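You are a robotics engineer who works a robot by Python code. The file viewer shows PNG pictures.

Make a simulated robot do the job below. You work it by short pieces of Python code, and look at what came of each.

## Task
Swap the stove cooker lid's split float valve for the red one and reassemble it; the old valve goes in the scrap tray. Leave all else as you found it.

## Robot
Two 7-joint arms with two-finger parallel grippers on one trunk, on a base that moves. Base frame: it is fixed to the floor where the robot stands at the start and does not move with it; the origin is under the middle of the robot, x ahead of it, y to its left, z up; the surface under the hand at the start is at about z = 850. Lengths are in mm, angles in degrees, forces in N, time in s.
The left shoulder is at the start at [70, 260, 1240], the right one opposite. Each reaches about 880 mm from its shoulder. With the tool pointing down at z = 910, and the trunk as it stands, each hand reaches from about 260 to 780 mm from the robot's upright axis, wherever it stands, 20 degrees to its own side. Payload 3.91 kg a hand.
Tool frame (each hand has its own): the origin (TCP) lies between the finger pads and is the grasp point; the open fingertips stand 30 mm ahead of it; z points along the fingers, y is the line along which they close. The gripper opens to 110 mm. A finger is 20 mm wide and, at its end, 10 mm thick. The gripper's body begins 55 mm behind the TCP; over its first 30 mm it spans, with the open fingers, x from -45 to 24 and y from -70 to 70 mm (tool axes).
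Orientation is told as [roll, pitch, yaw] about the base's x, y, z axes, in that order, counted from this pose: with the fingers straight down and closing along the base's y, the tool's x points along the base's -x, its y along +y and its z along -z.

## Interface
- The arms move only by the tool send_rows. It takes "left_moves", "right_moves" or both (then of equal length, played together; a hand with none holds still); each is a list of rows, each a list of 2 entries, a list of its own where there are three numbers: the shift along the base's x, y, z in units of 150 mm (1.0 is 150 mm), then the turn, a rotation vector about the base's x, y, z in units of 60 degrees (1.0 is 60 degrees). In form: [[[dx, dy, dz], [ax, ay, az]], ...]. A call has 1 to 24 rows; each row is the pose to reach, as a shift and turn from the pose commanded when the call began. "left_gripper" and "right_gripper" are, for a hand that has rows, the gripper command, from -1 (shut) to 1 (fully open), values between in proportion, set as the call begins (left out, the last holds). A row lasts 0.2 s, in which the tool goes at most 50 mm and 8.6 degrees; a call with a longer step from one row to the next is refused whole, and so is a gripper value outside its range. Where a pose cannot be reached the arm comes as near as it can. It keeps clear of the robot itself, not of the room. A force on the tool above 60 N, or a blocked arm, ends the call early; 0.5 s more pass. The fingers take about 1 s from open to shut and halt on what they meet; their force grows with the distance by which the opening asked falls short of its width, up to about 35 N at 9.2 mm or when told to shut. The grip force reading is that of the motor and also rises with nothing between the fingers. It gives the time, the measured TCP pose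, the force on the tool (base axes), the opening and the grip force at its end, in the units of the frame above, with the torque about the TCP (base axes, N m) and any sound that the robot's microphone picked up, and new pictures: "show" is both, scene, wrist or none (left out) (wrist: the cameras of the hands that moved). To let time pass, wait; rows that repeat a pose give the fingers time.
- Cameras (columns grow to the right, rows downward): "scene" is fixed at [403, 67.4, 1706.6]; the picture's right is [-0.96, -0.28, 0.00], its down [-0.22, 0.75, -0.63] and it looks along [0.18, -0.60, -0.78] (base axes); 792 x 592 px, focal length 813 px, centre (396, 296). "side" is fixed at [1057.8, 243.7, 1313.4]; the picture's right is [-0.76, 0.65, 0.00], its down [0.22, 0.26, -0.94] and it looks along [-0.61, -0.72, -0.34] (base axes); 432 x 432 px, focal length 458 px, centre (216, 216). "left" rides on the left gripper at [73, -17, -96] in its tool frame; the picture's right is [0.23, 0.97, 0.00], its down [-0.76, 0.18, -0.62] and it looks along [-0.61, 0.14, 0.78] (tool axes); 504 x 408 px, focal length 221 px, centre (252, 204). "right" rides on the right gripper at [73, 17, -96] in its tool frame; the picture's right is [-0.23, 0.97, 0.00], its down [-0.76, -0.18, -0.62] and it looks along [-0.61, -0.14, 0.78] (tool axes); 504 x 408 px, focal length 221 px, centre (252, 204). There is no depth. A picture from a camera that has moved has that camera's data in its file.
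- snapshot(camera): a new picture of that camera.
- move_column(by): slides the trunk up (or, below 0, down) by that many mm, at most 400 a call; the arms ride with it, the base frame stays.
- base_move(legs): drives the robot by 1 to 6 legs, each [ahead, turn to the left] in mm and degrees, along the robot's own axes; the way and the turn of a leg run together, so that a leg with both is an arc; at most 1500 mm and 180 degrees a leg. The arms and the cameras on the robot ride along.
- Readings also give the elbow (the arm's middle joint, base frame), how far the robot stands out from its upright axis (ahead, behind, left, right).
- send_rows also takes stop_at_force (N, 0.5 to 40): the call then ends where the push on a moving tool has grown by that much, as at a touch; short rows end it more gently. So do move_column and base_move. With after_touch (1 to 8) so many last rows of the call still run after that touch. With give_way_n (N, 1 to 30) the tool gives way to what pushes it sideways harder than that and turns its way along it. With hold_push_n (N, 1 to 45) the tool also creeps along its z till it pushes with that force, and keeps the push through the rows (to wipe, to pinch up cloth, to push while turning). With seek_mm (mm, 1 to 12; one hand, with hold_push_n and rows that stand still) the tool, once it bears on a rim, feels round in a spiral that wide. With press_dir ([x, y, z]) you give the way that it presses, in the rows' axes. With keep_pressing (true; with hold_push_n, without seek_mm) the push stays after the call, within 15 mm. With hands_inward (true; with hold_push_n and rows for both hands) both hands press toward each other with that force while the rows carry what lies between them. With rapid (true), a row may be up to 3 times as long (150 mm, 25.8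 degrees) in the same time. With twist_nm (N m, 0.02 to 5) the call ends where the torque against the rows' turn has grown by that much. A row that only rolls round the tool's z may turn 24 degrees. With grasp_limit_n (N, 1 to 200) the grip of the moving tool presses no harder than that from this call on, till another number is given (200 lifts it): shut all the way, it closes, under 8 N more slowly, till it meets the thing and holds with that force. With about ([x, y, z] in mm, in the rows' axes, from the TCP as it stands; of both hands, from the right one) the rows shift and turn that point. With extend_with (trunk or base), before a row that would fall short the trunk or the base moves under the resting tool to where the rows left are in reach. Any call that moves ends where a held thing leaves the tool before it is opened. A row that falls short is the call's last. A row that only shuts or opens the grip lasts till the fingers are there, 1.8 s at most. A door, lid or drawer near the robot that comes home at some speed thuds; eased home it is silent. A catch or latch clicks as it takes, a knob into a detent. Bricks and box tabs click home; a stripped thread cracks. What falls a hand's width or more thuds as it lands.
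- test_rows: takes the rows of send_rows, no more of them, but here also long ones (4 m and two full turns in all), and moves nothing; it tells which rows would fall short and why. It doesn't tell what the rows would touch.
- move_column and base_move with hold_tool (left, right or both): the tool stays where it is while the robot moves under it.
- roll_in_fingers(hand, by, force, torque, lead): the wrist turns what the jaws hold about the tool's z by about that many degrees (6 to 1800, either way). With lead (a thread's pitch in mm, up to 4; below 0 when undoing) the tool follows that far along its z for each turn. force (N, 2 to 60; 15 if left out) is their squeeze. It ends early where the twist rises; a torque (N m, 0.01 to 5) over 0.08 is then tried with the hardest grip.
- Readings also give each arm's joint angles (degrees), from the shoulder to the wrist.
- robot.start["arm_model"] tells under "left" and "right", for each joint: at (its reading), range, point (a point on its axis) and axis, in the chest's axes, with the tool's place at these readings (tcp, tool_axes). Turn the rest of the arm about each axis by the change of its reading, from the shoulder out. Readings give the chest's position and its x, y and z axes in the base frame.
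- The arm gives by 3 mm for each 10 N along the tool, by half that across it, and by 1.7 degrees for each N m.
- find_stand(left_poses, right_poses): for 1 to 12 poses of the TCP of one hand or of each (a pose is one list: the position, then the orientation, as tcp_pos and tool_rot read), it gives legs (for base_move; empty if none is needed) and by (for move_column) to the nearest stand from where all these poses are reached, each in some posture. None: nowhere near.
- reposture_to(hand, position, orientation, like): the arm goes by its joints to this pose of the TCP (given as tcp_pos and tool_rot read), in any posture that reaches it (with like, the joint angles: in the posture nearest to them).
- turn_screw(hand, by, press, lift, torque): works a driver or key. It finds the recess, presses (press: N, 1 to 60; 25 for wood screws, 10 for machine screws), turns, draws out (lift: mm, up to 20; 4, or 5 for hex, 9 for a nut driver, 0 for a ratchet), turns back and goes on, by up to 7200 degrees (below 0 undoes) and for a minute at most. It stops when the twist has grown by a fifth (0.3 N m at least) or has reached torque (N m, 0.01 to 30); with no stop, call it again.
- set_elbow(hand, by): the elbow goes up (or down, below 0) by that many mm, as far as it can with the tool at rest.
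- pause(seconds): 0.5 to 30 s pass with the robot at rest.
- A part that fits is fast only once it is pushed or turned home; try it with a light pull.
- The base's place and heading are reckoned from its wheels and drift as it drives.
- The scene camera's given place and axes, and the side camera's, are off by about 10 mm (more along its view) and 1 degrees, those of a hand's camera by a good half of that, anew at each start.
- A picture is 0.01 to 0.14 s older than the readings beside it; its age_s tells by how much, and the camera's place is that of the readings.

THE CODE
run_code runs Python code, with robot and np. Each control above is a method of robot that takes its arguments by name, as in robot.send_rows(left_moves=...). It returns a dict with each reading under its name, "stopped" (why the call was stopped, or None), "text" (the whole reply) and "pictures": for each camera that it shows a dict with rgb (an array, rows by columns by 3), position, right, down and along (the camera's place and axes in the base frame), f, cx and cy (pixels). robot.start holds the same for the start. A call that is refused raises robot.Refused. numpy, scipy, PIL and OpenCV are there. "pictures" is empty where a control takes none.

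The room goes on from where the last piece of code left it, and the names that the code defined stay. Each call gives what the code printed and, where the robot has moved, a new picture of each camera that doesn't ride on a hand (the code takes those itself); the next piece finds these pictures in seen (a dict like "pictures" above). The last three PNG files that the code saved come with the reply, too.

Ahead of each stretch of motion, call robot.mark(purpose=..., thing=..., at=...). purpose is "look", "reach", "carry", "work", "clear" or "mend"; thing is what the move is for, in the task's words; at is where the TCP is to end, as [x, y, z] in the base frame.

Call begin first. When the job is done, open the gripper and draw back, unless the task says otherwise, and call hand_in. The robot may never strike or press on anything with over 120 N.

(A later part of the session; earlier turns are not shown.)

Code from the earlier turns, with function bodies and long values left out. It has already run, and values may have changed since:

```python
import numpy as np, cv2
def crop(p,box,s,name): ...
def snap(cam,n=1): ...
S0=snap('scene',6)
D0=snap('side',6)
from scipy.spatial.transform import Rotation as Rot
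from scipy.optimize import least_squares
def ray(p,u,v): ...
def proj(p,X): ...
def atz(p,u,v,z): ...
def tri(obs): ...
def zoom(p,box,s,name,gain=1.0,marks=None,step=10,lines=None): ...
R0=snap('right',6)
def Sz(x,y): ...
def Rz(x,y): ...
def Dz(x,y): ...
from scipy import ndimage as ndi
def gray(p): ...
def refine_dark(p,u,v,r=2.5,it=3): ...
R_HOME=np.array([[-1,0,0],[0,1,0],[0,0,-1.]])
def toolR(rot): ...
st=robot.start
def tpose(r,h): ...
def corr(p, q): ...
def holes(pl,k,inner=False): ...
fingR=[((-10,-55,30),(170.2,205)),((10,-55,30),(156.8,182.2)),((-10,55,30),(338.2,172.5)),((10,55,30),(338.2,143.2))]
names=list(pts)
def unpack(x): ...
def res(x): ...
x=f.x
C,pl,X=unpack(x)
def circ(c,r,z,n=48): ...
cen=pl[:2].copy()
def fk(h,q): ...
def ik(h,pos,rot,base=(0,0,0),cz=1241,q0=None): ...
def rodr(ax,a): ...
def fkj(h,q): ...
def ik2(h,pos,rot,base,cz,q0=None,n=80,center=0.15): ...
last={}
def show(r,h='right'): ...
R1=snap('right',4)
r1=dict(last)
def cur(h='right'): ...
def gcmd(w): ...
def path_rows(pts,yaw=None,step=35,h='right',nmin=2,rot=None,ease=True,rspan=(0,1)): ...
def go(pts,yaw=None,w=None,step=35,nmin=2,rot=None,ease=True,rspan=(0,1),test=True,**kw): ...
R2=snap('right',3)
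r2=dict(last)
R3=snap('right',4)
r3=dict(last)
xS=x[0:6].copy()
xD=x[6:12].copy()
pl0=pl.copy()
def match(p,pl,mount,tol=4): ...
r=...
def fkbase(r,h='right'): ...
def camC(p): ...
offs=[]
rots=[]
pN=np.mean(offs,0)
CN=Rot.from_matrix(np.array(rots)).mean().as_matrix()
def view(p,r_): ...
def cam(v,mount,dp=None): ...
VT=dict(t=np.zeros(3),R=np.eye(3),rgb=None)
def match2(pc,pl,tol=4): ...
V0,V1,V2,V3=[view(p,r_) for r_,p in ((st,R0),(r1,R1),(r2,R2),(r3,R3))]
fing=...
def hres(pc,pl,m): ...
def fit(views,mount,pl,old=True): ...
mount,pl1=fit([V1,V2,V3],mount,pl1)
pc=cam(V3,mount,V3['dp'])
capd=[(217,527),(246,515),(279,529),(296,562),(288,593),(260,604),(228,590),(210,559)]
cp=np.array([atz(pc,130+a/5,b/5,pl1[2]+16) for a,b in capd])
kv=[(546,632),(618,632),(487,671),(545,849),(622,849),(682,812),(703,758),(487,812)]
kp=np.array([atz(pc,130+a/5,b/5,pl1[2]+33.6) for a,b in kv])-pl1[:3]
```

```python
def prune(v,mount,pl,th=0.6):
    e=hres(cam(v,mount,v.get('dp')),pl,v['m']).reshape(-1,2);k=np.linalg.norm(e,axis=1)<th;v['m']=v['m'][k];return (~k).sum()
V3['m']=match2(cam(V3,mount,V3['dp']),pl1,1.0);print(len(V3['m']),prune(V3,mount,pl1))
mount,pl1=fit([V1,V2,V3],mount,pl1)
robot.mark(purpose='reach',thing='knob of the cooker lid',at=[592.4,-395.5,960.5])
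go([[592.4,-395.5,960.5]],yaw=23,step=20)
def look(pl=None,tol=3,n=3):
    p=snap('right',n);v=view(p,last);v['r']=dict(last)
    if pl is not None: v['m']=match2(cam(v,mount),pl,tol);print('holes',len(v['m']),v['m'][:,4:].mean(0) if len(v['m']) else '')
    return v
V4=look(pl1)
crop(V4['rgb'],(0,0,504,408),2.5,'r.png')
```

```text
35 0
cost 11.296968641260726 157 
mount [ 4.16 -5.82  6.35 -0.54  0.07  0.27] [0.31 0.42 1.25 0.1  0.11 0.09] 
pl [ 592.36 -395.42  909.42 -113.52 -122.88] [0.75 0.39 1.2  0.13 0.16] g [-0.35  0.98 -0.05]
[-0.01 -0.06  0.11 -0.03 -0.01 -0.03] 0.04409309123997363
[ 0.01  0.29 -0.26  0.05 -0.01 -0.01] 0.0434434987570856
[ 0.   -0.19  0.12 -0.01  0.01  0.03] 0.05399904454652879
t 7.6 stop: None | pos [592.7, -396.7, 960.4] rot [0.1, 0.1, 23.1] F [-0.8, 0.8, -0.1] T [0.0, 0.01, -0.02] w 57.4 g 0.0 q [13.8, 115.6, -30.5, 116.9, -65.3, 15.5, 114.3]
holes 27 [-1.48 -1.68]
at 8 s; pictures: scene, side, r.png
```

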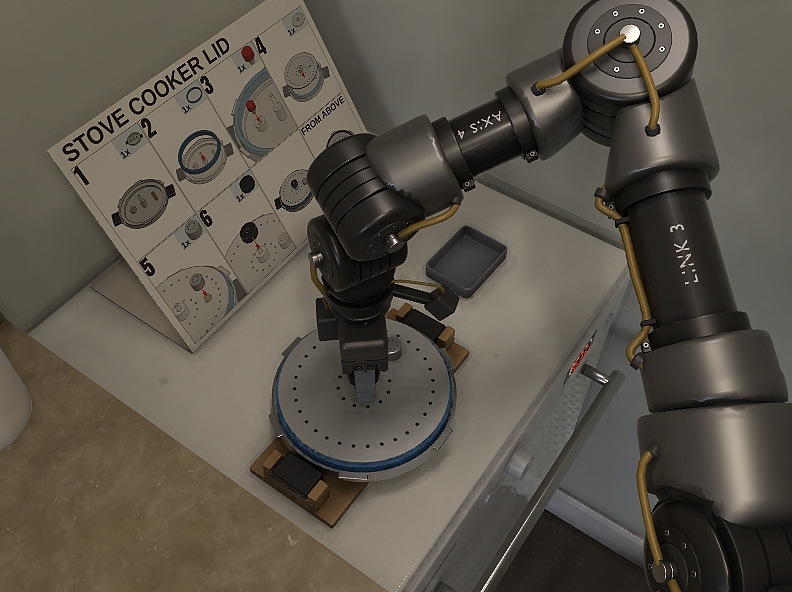

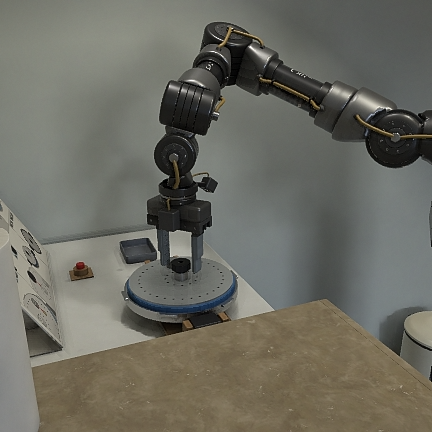

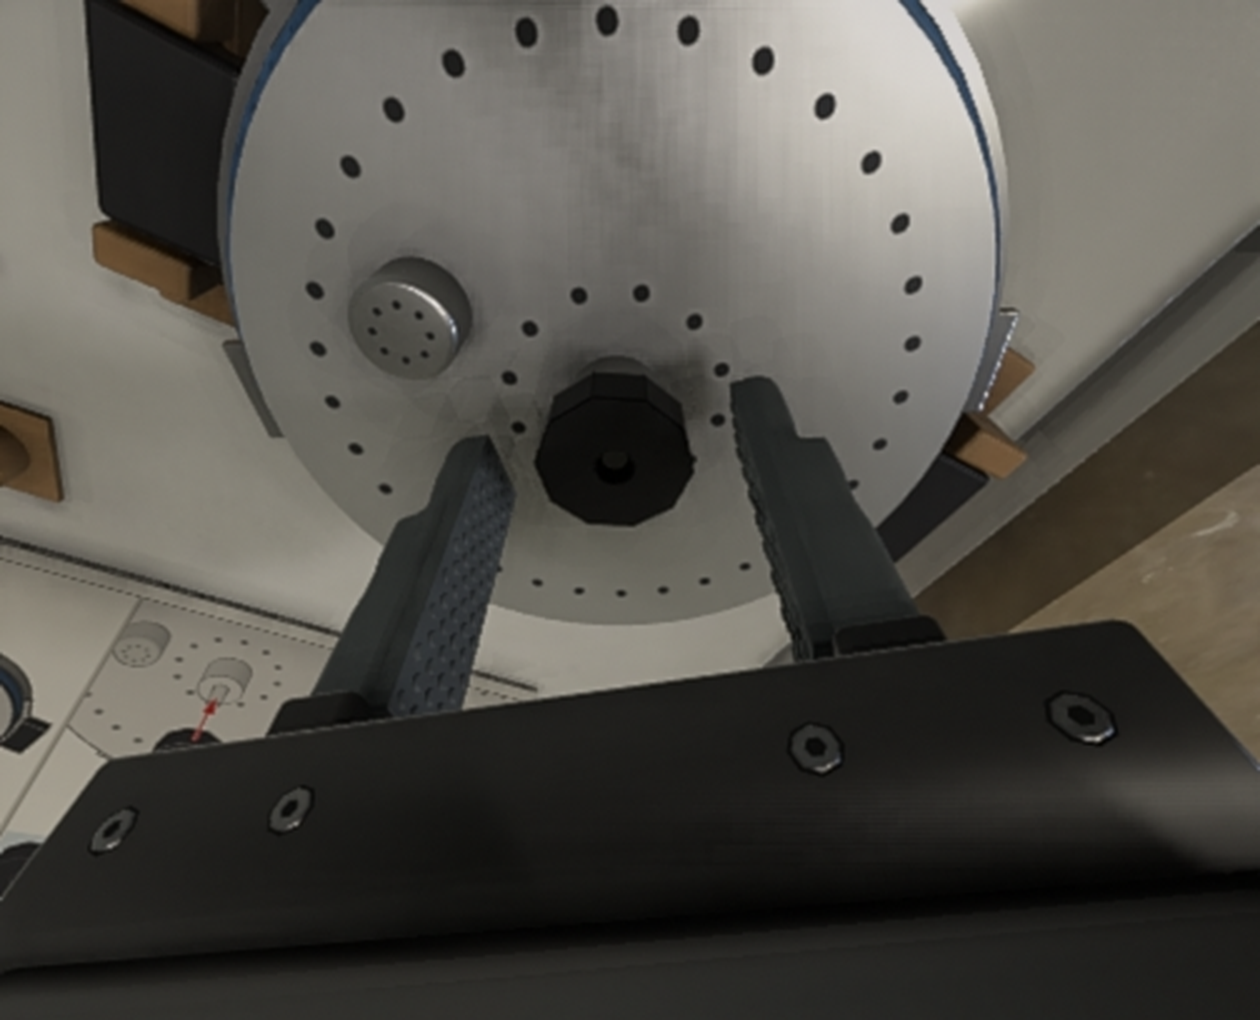

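```python
mount,pl1=fit([V1,V2,V3,V4],mount,pl1)
V4['m']=match2(cam(V4,mount,V4['dp']),pl1,1.0);print(len(V4['m']),prune(V4,mount,pl1))
mount,pl1=fit([V1,V2,V3,V4],mount,pl1)
def true_t(v): return v['t']+v['dp'][:3]
print('tcp',true_t(V4),'centre in tool',V4['R'].T@(pl1[:3]-true_t(V4)))
D4=snap('side',6);D4c=corr(D4,xD)
zoom(D4,(150,235,215,290),16,'a.png',1.4)
zoom(V4,(180,130,320,220),8,'b.png',2.2,proj(cam(V4,mount,V4['dp']),np.vstack([circ(pl1,18.7,pl1[2]+33.6),circ(pl1,18.7,pl1[2]+20),circ(pl1,13,pl1[2])])))
```

```text
cost 18.72248167365021 217 
mount [ 4.2  -5.81  6.31 -0.53  0.06  0.28] [0.26 0.39 1.26 0.07 0.09 0.09] 
pl [ 592.23 -395.65  909.23 -113.52 -122.88] [0.71 0.42 1.2  0.12 0.13] g [-0.35  1.   -0.05]
[-0.08 -0.22 -0.01 -0.03  0.   -0.02] 0.04469512359574191
[-0.08  0.1  -0.43  0.06 -0.    0.01] 0.04580598771338228
[-0.11 -0.41 -0.1  -0.01  0.01  0.05] 0.054118964872177454
[ 0.31  0.97  1.14 -0.01 -0.03 -0.06] 0.05422831965409372
33 0
cost 20.200851266189414 229 
mount [ 4.22 -5.82  6.31 -0.54  0.05  0.28] [0.26 0.39 1.26 0.07 0.09 0.09] 
pl [ 592.23 -395.65  909.23 -113.52 -122.88] [0.71 0.41 1.2  0.12 0.13] g [-0.35  1.   -0.05]
[-0.08 -0.22 -0.01 -0.02  0.   -0.02] 0.044526902622277376
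[-0.08  0.09 -0.43  0.06 -0.    0.01] 0.04555655695802883
[-0.1  -0.41 -0.1  -0.01  0.02  0.05] 0.054162052395405134
[ 0.31  0.98  1.14 -0.01 -0.03 -0.06] 0.06160967605341405
tcp [ 592.38 -395.7   961.99] centre in tool [ 0.    0.03 52.76]
at 8 s; pictures: a.png, b.png
```

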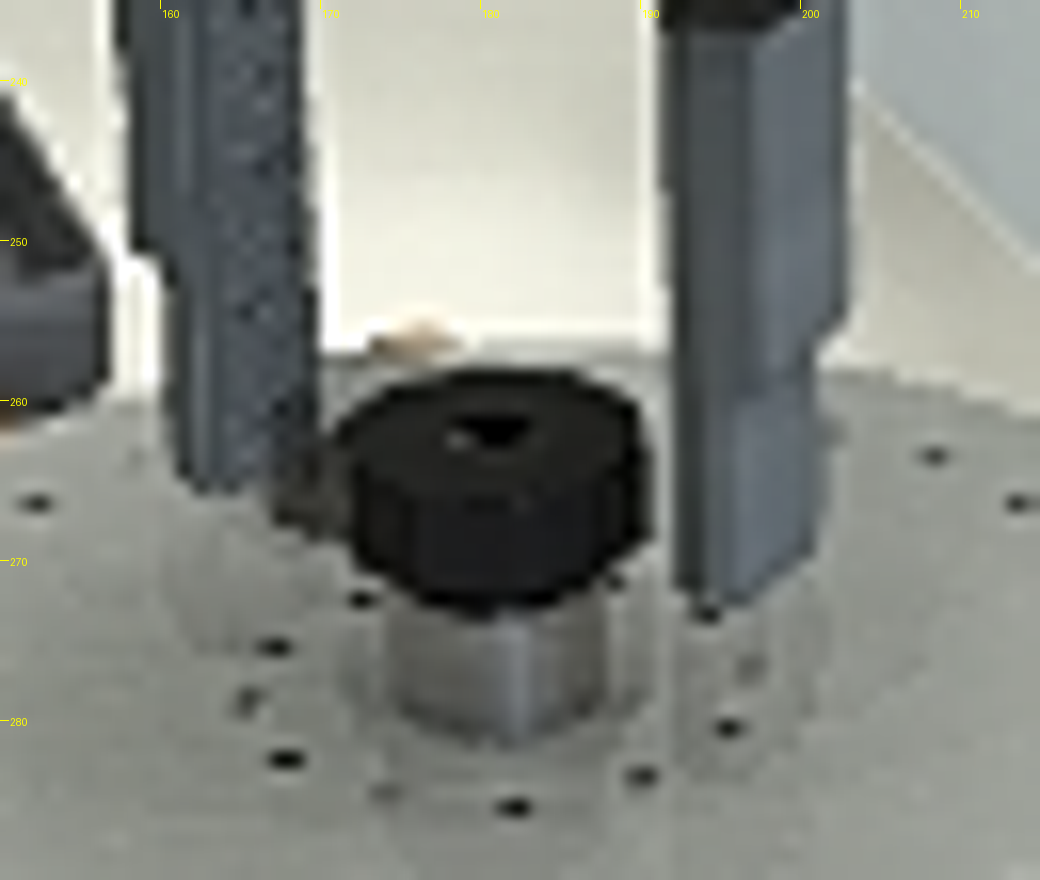

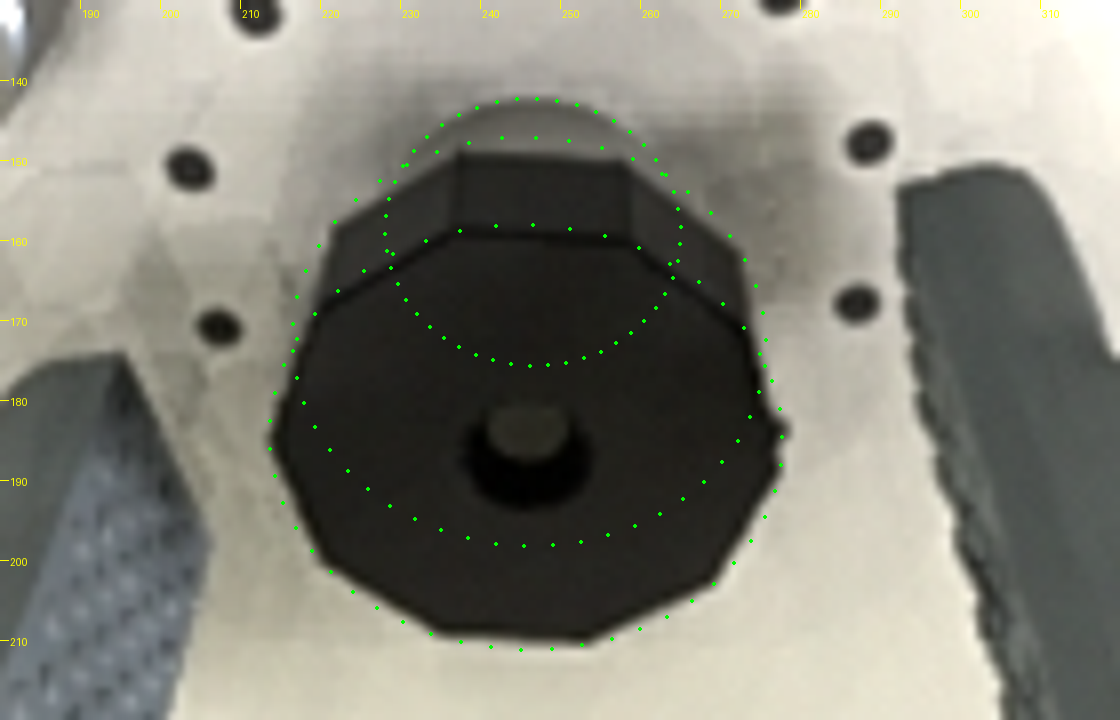

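```python
robot.mark(purpose='work',thing='knob of the cooker lid (unscrew)',at=[592.3,-395.6,964])
r=show(robot.roll_in_fingers(hand='right',by=-360,force=20,torque=1.0,lead=-2.0));print(r['text'])
V5=look(pl1)
crop(V5['rgb'],(0,0,504,408),2.5,'r.png')
D5=snap('side',4);zoom(D5,(150,235,215,290),16,'a.png',1.4)
```

```text
t 32.4 stop: None | pos [592.3, -396.7, 963.0] rot [-0.3, 0.2, -157.0] F [0.5, 0.4, 0.8] T [0.0, 0.03, -0.01] w 57.2 g 0.0 q [7.4, 121.2, -32.5, 117.3, -54.9, 17.5, -64.1]
t: 32.4
left_tcp_pos: [545.1, 229.7, 1034.6]
left_tool_rot: [0.0, -0.1, 27.2]
left_wrist_force: [-0.2, 0.4, 0.3]
left_mean force: [-0.16, 0.35, -0.06]
left_wrist_torque: [-0.03, 0.01, 0.04]
left_gripper_width: 109.5
left_grip_force: 0.1
left_joint angles: [128.9, -10.9, -128.4, 83.2, -47.0, 42.9, -172.4]
left_elbow: [316.7, 327.9, 1377.6]
right_tcp_pos: [592.3, -396.7, 963.0]
right_tool_rot: [-0.3, 0.2, -157.0]
right_wrist_force: [0.5, 0.4, 0.8]
right_mean force: [-0.38, 0.19, 0.12]
right_wrist_torque: [0.0, 0.03, -0.01]
right_gripper_width: 57.2
right_grip_force: 0.0
right_joint angles: [7.4, 121.2, -32.5, 117.3, -54.9, 17.5, -64.1]
right_elbow: [401.0, -482.0, 1344.2]
trunk travel left (down, up): [-670.0, 270.0]
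robot x, y, heading: [64.8, 12.7, 27.2]
stands out: [575.0, 284.0, 326.0, 665.0]
chest position: [63.2, 15.5, 1159.5]
chest axes: [[0.8907, 0.4547, -0.0001], [-0.4547, 0.8907, 0.0003], [0.0002, -0.0002, 1.0]]
fingers rolled: -360.0
strokes: 3
holes 33 [ 1.85 -0.9 ]
at 32 s; pictures: scene, side, r.png, a.png
```

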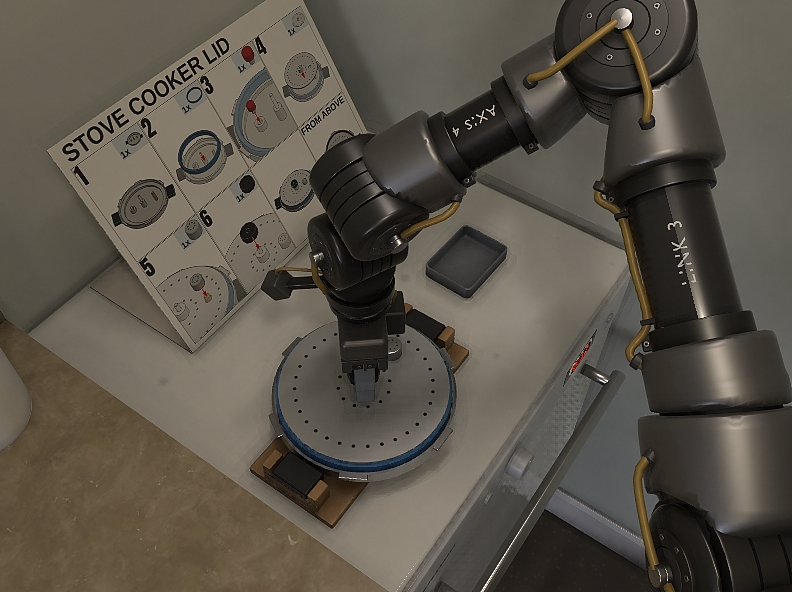

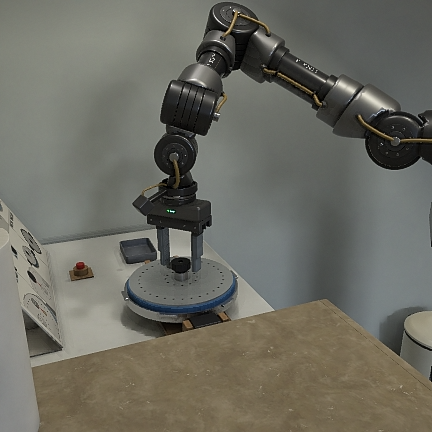

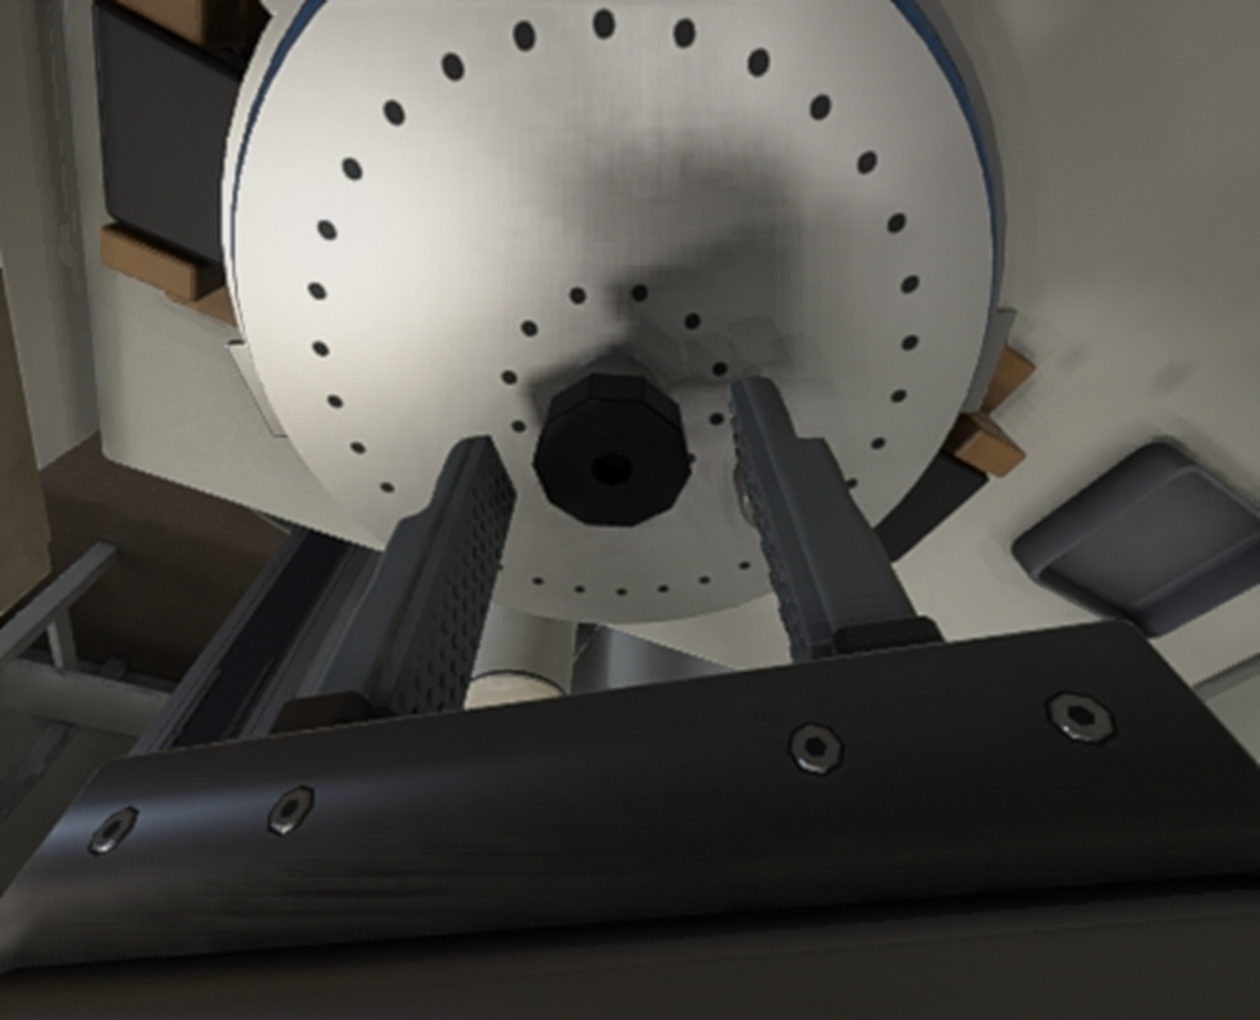

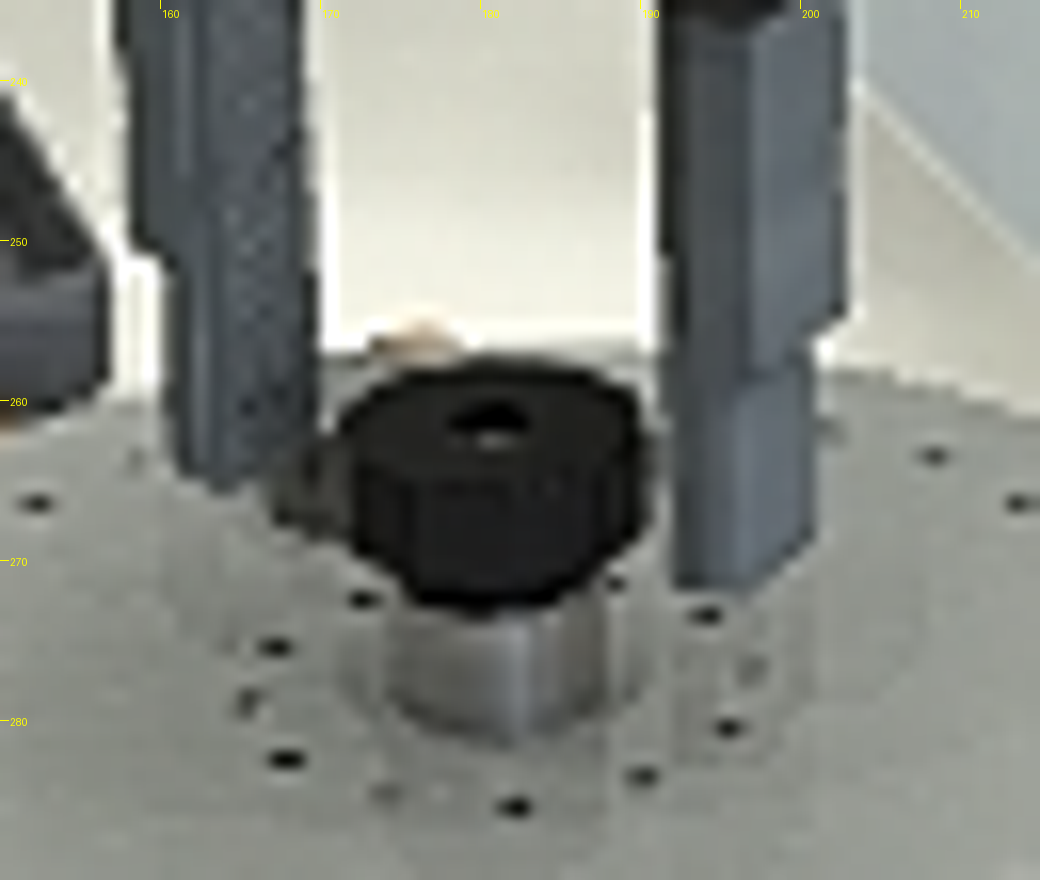

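```python
mount,pl1=fit([V1,V2,V3,V4,V5],mount,pl1)
V5['m']=match2(cam(V5,mount,V5['dp']),pl1,1.0);print(len(V5['m']),prune(V5,mount,pl1))
mount,pl1=fit([V1,V2,V3,V4,V5],mount,pl1)
for v in (V4,V5): print('tcp',true_t(v),'centre in tool',v['R'].T@(pl1[:3]-true_t(v)))
def edge_fit_poly(pc,c0,z0,r0,ph0,N=10,sector=None):
    # fit dark knob silhouette (top + bottom decagons, convex hull)
    from scipy.spatial import ConvexHull
    g=gray(pc);ctr=proj(pc,np.r_[c0,z0-4]);E=[]
    for a in np.radians(np.arange(0,360,4)):
        rr=np.arange(15,48,0.1);uu=ctr[0]+rr*np.cos(a);vv=ctr[1]+rr*np.sin(a)
        s=ndi.map_coordinates(g,[vv-0.5,uu-0.5],order=1);d=np.gradient(ndi.gaussian_filter1d(s,4));i=np.argmax((d>0.5*d.max()));j=i+np.argmax(d[i:i+20])
        E.append((uu[j],vv[j]))
    E=np.array(E)
    def res(q):
        a=np.radians(q[4]+np.arange(N)*360/N)
        Pn=np.vstack([np.stack([q[0]+q[3]*np.cos(a),q[1]+q[3]*np.sin(a),z+0*a],1) for z in (q[2],q[2]-q[5])])
        h=ConvexHull(proj(pc,Pn));return np.r_[(E@h.equations[:,:2].T+h.equations[:,2]).max(1)/0.2,(q[:2]-c0)/0.1]
    f=least_squares(res,[*c0,z0,r0,ph0,12],loss='cauchy');return f.x,f.cost
for v in (V4,V5): print(edge_fit_poly(cam(v,mount,v['dp']),pl1[:2],pl1[2]+34,18.6,23),pl1[2])
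```

```text
cost 26.976980286433967 301 
mount [ 4.08 -5.77  6.83 -0.49  0.09  0.24] [0.24 0.37 0.65 0.06 0.09 0.08] 
pl [ 592.6  -395.99  908.75 -113.45 -122.81] [0.29 0.4  0.74 0.11 0.12] g [-0.38  0.83 -0.05]
[-0.06 -0.39 -0.05 -0.03 -0.   -0.  ] 0.04775973097762243
[-0.09 -0.08 -0.51  0.05  0.    0.02] 0.05007641023204164
[-0.   -0.72 -0.14 -0.01 -0.01  0.06] 0.054265607286372856
[ 0.38  0.64  1.1  -0.01 -0.07 -0.04] 0.06168496811492983
[-0.15  0.74  0.1   0.02 -0.05 -0.03] 0.0607526982055311
33 0
cost 26.877786556508582 301 
mount [ 4.08 -5.77  6.83 -0.49  0.09  0.24] [0.24 0.37 0.65 0.06 0.09 0.08] 
pl [ 592.6  -395.99  908.75 -113.45 -122.81] [0.29 0.4  0.74 0.11 0.12] g [-0.38  0.83 -0.05]
[-0.06 -0.39 -0.05 -0.03 -0.   -0.  ] 0.047773729935470285
[-0.09 -0.08 -0.51  0.05  0.    0.02] 0.05008058157066375
[-0.   -0.72 -0.14 -0.01 -0.01  0.06] 0.05426842775082573
[ 0.38  0.64  1.1  -0.01 -0.07 -0.04] 0.06168006612061307
[-0.15  0.73  0.11  0.02 -0.05 -0.03] 0.05972185882159133
tcp [ 592.46 -396.03  961.94] centre in tool [-0.27 -0.1  53.19]
tcp [ 593.14 -396.56  963.17] centre in tool [-0.47 -0.44 54.42]
(array([ 592.6 , -395.97,  942.47,   18.75,   23.79,   12.8 ]), np.float64(28.19688989218616)) 908.7526029173582
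(array([ 592.6 , -395.96,  943.64,   18.71,   23.74,   12.91]), np.float64(26.8971494079559)) 908.7526029173582
at 32 s; pictures: none, as the robot has not moved
```

```python
import time;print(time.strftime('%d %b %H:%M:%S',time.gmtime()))
robot.mark(purpose='work',thing='knob of the cooker lid (unscrew)',at=[592.5,-396,970])
r=show(robot.roll_in_fingers(hand='right',by=-1800,force=15,lead=-1.25));print(r['text'][-330:])
V6=look(pl1)
crop(V6['rgb'],(0,0,504,408),2.5,'r.png')
D5=snap('side',4);zoom(D5,(150,235,215,290),16,'a.png',1.4)
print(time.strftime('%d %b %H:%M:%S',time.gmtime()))
```

```text
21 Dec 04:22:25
t 107.1 stop: None | pos [593.6, -395.6, 965.7] rot [-0.6, 1.1, -67.0] F [0.1, -1.2, -0.6] T [0.02, 0.0, -0.01] w 57.2 g 0.0 q [6.3, 121.8, -32.0, 116.4, -54.5, 19.4, -154.6]
4.6]
right_elbow: [399.6, -476.2, 1348.6]
trunk travel left (down, up): [-670.0, 270.0]
robot x, y, heading: [64.8, 12.7, 27.2]
stands out: [575.0, 284.0, 326.0, 662.0]
chest position: [63.2, 15.5, 1159.5]
chest axes: [[0.8907, 0.4547, -0.0001], [-0.4547, 0.8907, 0.0003], [0.0002, -0.0002, 1.0]]
fingers rolled: -990.0
strokes: 7
holes 34 [ 1.69 -0.06]
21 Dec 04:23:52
at 107 s; pictures: scene, side, r.png, a.png
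```

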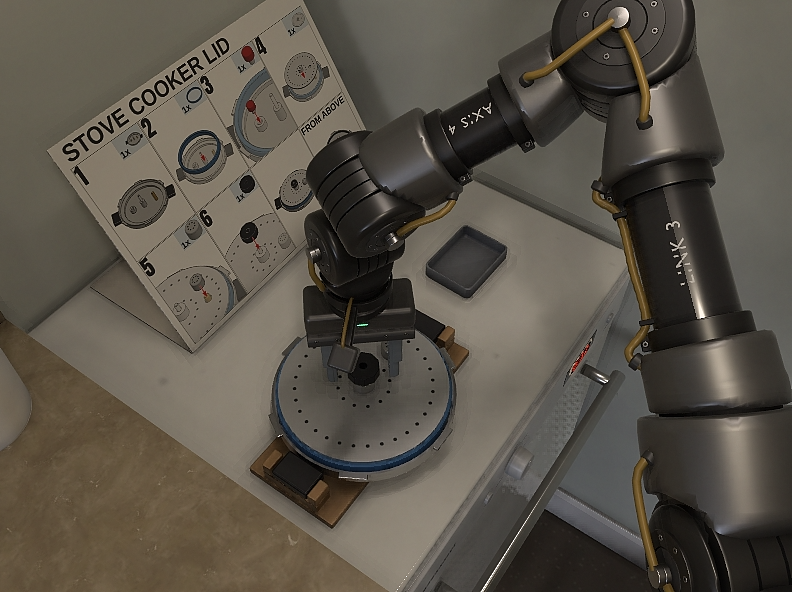

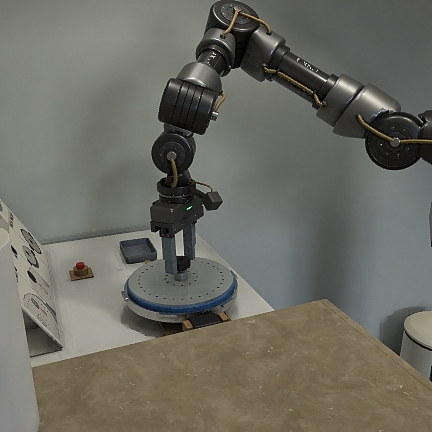

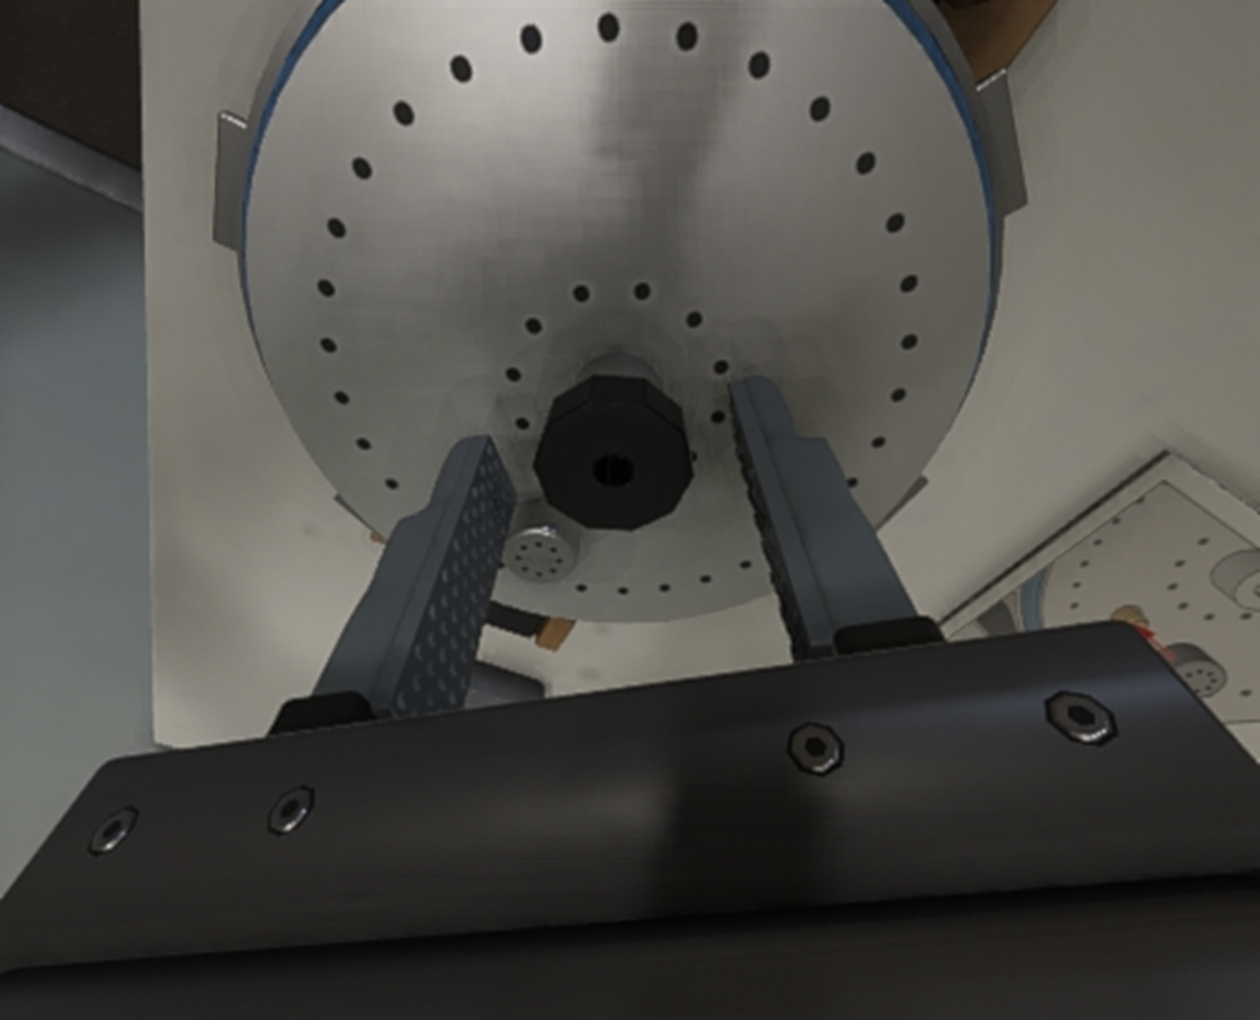

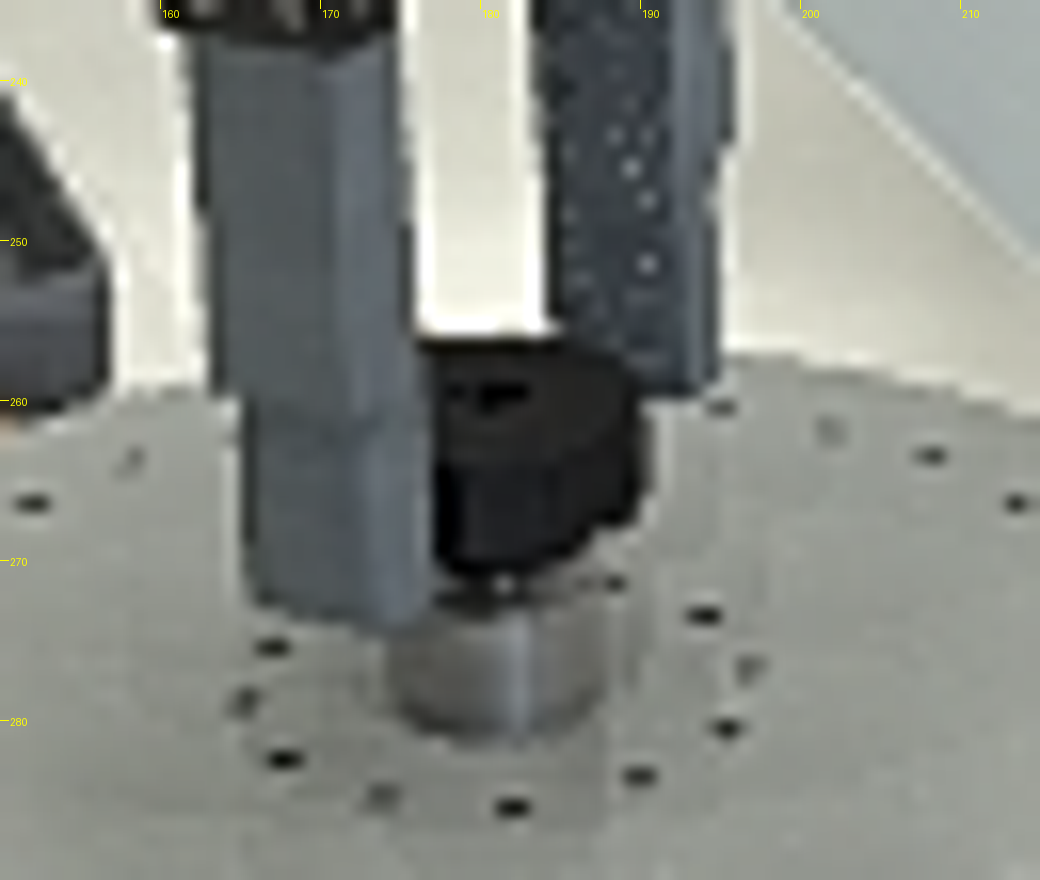

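```python
def locate(v,pl,tol=3):
    # tool pose relative to the plate, from the holes only (weak prior on readings)
    dp=np.zeros(6)
    for tl in (tol,1.0,0.5):
        v['m']=match2(cam(v,mount,dp),pl,tl)
        f=least_squares(lambda d:np.r_[hres(cam(v,mount,d),pl,v['m'])/0.1,d/[2,2,2,.3,.3,.3]],dp,loss='soft_l1');dp=f.x
    v['dp']=dp;Rr=Rot.from_rotvec(np.radians(dp[3:])).as_matrix()@v['R']
    print('n',len(v['m']),'dp',dp,'tcp',true_t(v),'rot',Rot.from_matrix(Rr@R_HOME).as_euler('xyz',degrees=True),'tip',true_t(v)+Rr@[0,0,26])
locate(V6,pl1)
print(edge_fit_poly(cam(V6,mount,V6['dp']),pl1[:2],pl1[2]+38,18.6,5))
S6=snap('scene',4)
def scene_plate(S,pl=pl0):
    Sc_=corr(S,xS);P=[];K=[]
    for k in range(32):
        u,v=proj(Sc_,holes(pl,k));a=refine_dark(S,u,v)
        g=gray(S);ring=[g[int(v+4.5*np.sin(t)),int(u+4.5*np.cos(t))] for t in np.linspace(0,6.28,16)]
        if a is not None and min(ring)>0.75*np.median(ring) and np.median(ring)>70 and np.hypot(a[0]-u,a[1]-v)<2.5:P.append(a);K.append(k)
    f=least_squares(lambda q:(proj(Sc_,holes([q[0],q[1],pl[2],q[2]],K))-P).ravel()/0.2,[pl[0],pl[1],pl[3]],loss='cauchy');return f.x,len(K),np.std(f.fun)*0.2
print(scene_plate(S0),scene_plate(S6))
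```

```text
n 32 dp [-1.12 -0.44 -0.3   0.1   0.04 -0.06] tcp [ 593.04 -395.99  965.41] rot [ -0.54   1.24 -67.09] tip [ 592.6  -395.56  939.41]
(array([ 592.59, -395.99,  947.16,   18.75,    5.9 ,   12.88]), np.float64(22.94609655983728))
(array([ 592.25, -396.42, -113.43]), 31, np.float64(0.04333615946138533)) (array([ 592.47, -396.64, -113.37]), 22, np.float64(0.04479717601062982))
at 107 s; pictures: none, as the robot has not moved
```

```python
def roll_rows(deg,dz=0,per=24,pre=None):
    n=int(np.ceil(abs(deg)/(per-0.3)));return [[[0,0,dz*(i+1)/n/150],[0,0,deg*(i+1)/n/60]] for i in range(n)]
def hold_rows(n=1): return [[[0,0,0],[0,0,0]]]*n
def windback(target,yaw_from,yaw_to,w):
    # first row: straighten and re-centre while starting to turn; then pure roll
    p0,R0_=cur();d=(np.array(target)-p0);sg=np.sign(yaw_to-yaw_from)
    ys=[yaw_from+sg*7];rem=abs(yaw_to-ys[0]);n=int(np.ceil(rem/23.7));ys+=[ys[0]+sg*rem*(i+1)/n for i in range(n)]
    rows=[[(d/150).tolist(),(np.degrees(Rot.from_matrix(toolR([0,0,y])@R0_.T).as_rotvec())/60).tolist()] for y in ys]
    return show(robot.send_rows(right_moves=rows,right_gripper=gcmd(w)))
robot.mark(purpose='work',thing='knob of the cooker lid (unscrew)',at=[592.7,-396.1,968])
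last['right_tcp_pos']=true_t(V6).tolist()
windback([592.7,-396.1,965.8],-67,-354.1,47)
V7=look(pl1);locate(V7,pl1)
```

```text
t 110.2 stop: None | pos [593.7, -396.6, 963.4] rot [0.0, 0.2, 5.8] F [0.0, 0.6, 0.7] T [-0.01, -0.02, 0.04] w 47.0 g 0.0 q [16.6, 113.7, -29.8, 116.5, -69.6, 15.1, 131.0]
holes 33 [0.76 0.51]
n 33 dp [-0.76 -0.37  1.09 -0.05 -0.02  0.02] tcp [ 592.53 -396.99  965.01] rot [-0.1   0.15  5.75] tip [ 592.46 -397.05  939.01]
at 110 s; pictures: scene, side
```

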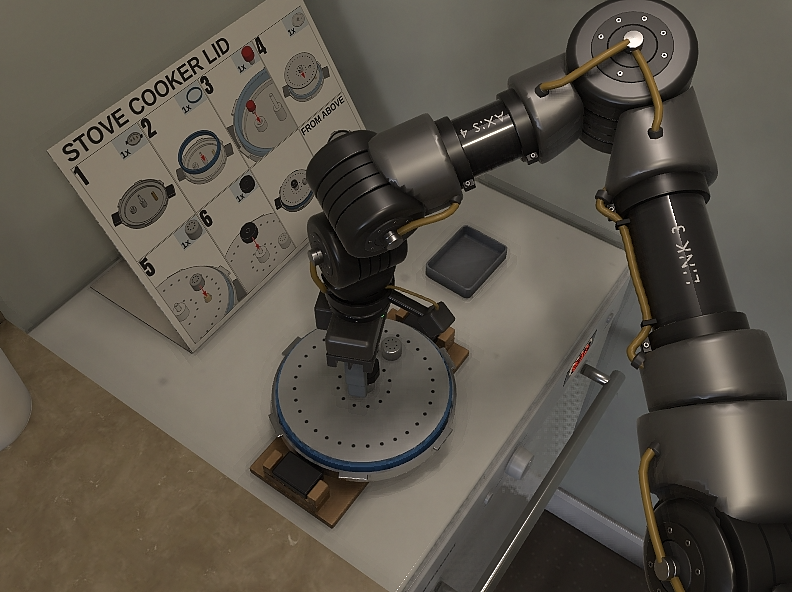

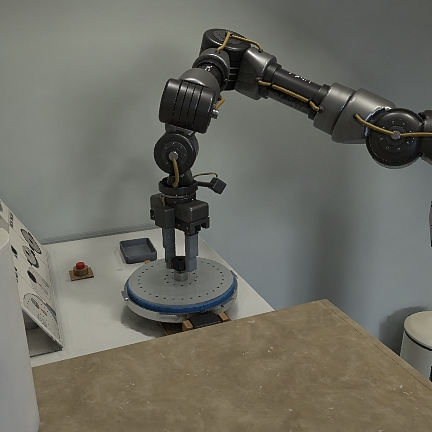

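```python
def mm(dx=0,dy=0,dz=0,rz=0): return [[dx/150,dy/150,dz/150],[0,0,rz/60]]
r=show(robot.send_rows(right_moves=[mm(0.1,0.9,0.5)]*4,right_gripper=-1,grasp_limit_n=18))
def stroke_up(deg=288,pull=1.5):
    dz=1.25*deg/360
    rows=roll_rows(deg,dz)+[mm(0,0,dz+pull,deg)]*3
    r=show(robot.send_rows(right_moves=rows));print('mean',r.get('right_mean force'),[l for l in r['text'].split('\n') if 'sound' in l or 'heard' in l]);return r
try: r=stroke_up()
except robot.Refused as e: print('refused',e)
```

```text
t 111.4 stop: None | pos [592.4, -396.2, 965.9] rot [0.0, 0.1, 6.0] F [-0.4, -2.7, 1.0] T [0.03, 0.01, 0.0] w 37.2 g 17.0 q [16.4, 113.7, -29.3, 116.6, -69.7, 15.1, 131.0]
t 114.7 stop: None | pos [594.0, -395.2, 969.1] rot [0.1, -0.1, -66.1] F [-0.4, 0.6, -0.2] T [0.0, 0.01, 0.0] w 37.2 g 17.0 q [0.7, 128.0, -34.9, 118.1, -43.8, 19.5, -152.9]
mean [-0.15, -0.33, -0.49] []
at 115 s; pictures: scene, side
```

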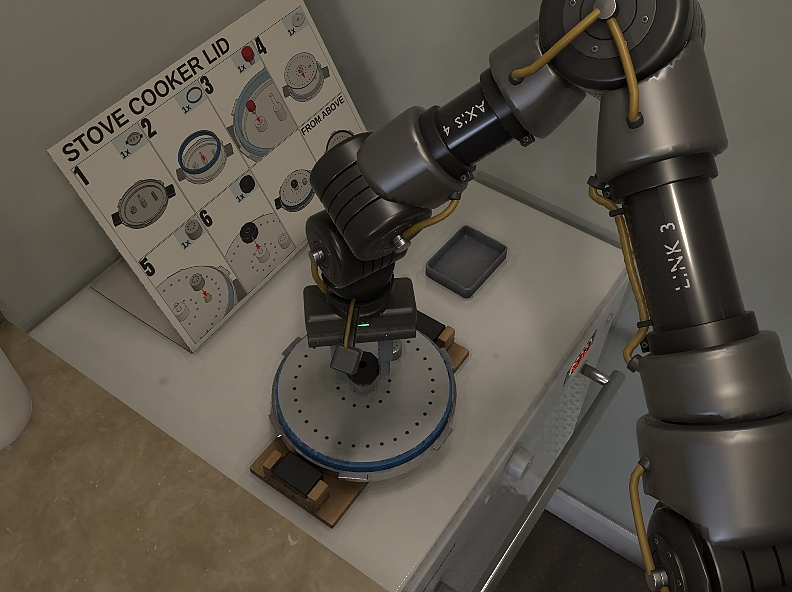

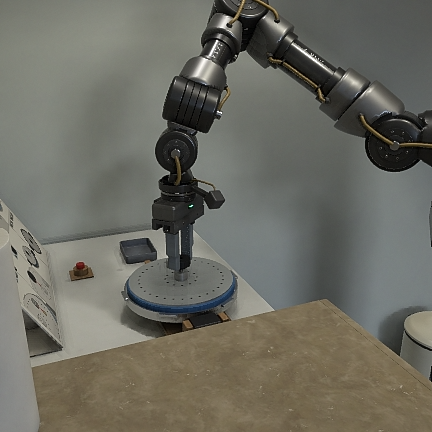

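```python
V8=look(pl1);locate(V8,pl1)
pc=cam(V8,mount,V8['dp'])
a=np.radians(5.9+np.arange(10)*36)
dec=lambda c,z:np.stack([c[0]+18.75*np.cos(a),c[1]+18.75*np.sin(a),z+0*a],1)
zoom(V8,(190,130,310,225),9,'a.png',2.2,proj(pc,np.vstack([dec(pl1,948.16),dec(pl1,948.16-12.9)])))
D5=snap('side',4);zoom(D5,(150,235,215,290),16,'b.png',1.4)
def backz(pc,uvs,z): return np.array([atz(pc,u,v,z) for u,v in uvs])
```

```text
holes 34 [ 1.52 -0.7 ]
n 34 dp [-0.9  -0.6   0.26  0.04  0.02  0.01] tcp [ 593.03 -395.44  969.08] rot [  0.12  -0.02 -66.16] tip [ 593.09 -395.43  943.08]
at 115 s; pictures: a.png, b.png
```

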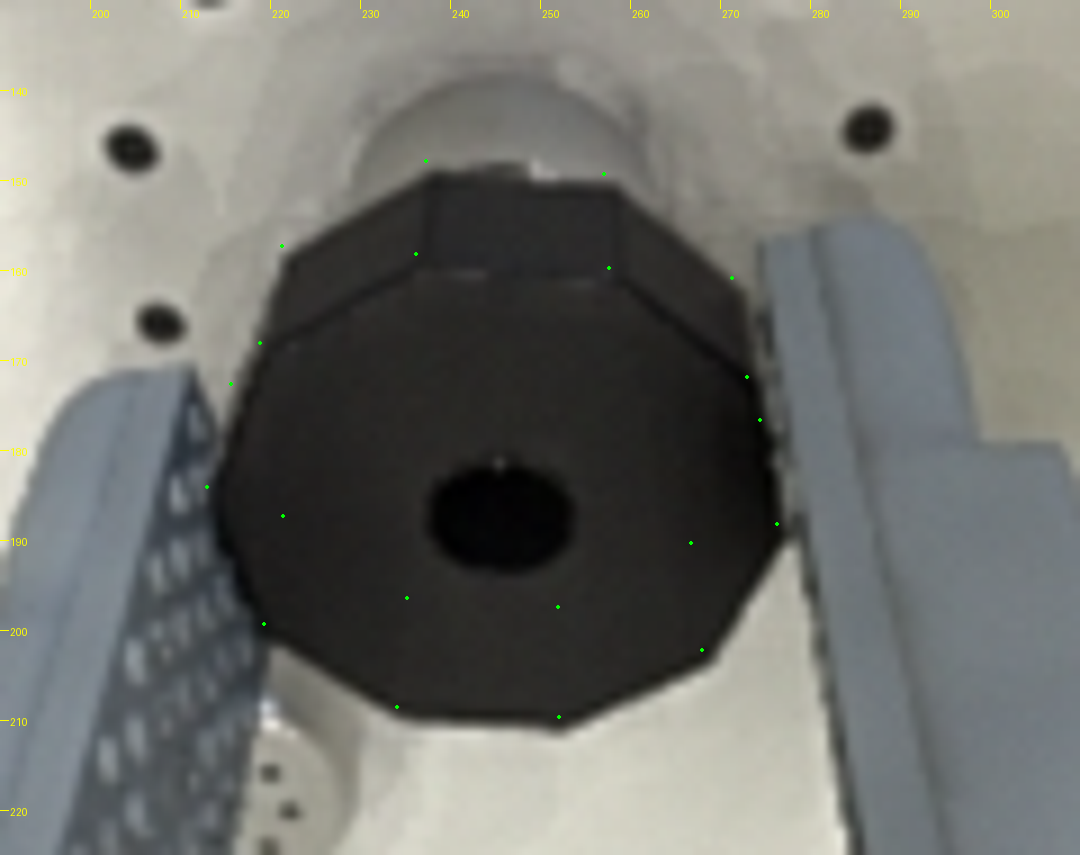

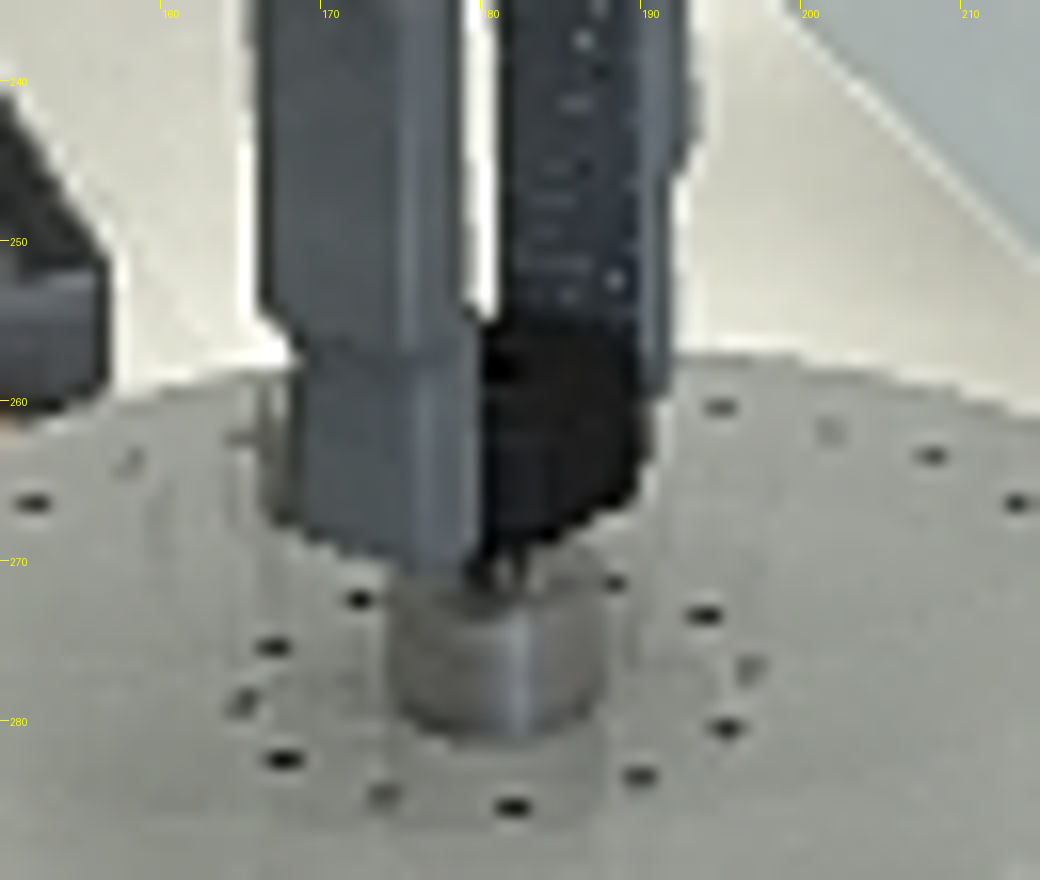

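```python
Sc=corr(S0,xS);off=np.r_[pl1[:3]-pl0[:3]];print(off)
Sn=dict(Sc);Sn['position']=Sc['position']+off
Dn=corr(D0,xD);Dn['position']=Dn['position']+off
def al(p): return np.array([p[0]*.953-p[1]*.304,p[0]*.304+p[1]*.953,p[2]])
X_,e=tri([(Sn,47,150),(cam(V1,mount,V1['dp']),56/2.5,770/2.5)]);print('card top',al(X_),e)
print('board corner',atz(Sn,393,308.3,860))
KN_ref=V8
robot.mark(purpose='carry',thing='knob (set it aside on the top behind the lid)',at=[715,-490,882])
p,_=cur()
r=go([[p[0],p[1],p[2]+9]],step=5,stop_at_force=5,ease=False)
```

```text
[0.35 0.43 1.61]
card top [1065.33 -138.84 1112.49] [array([-0.4,  0.5]), array([-0.7,  0.1])]
board corner [ 605.26 -548.63  860.  ]
t 115.5 stop: None | pos [592.8, -394.4, 977.9] rot [0.2, -0.1, -66.2] F [-1.1, -0.5, 0.2] T [-0.02, -0.02, 0.02] w 38.1 g 0.7 q [1.3, 129.1, -34.7, 118.1, -44.1, 20.7, -152.8]
at 116 s; pictures: scene, side
```

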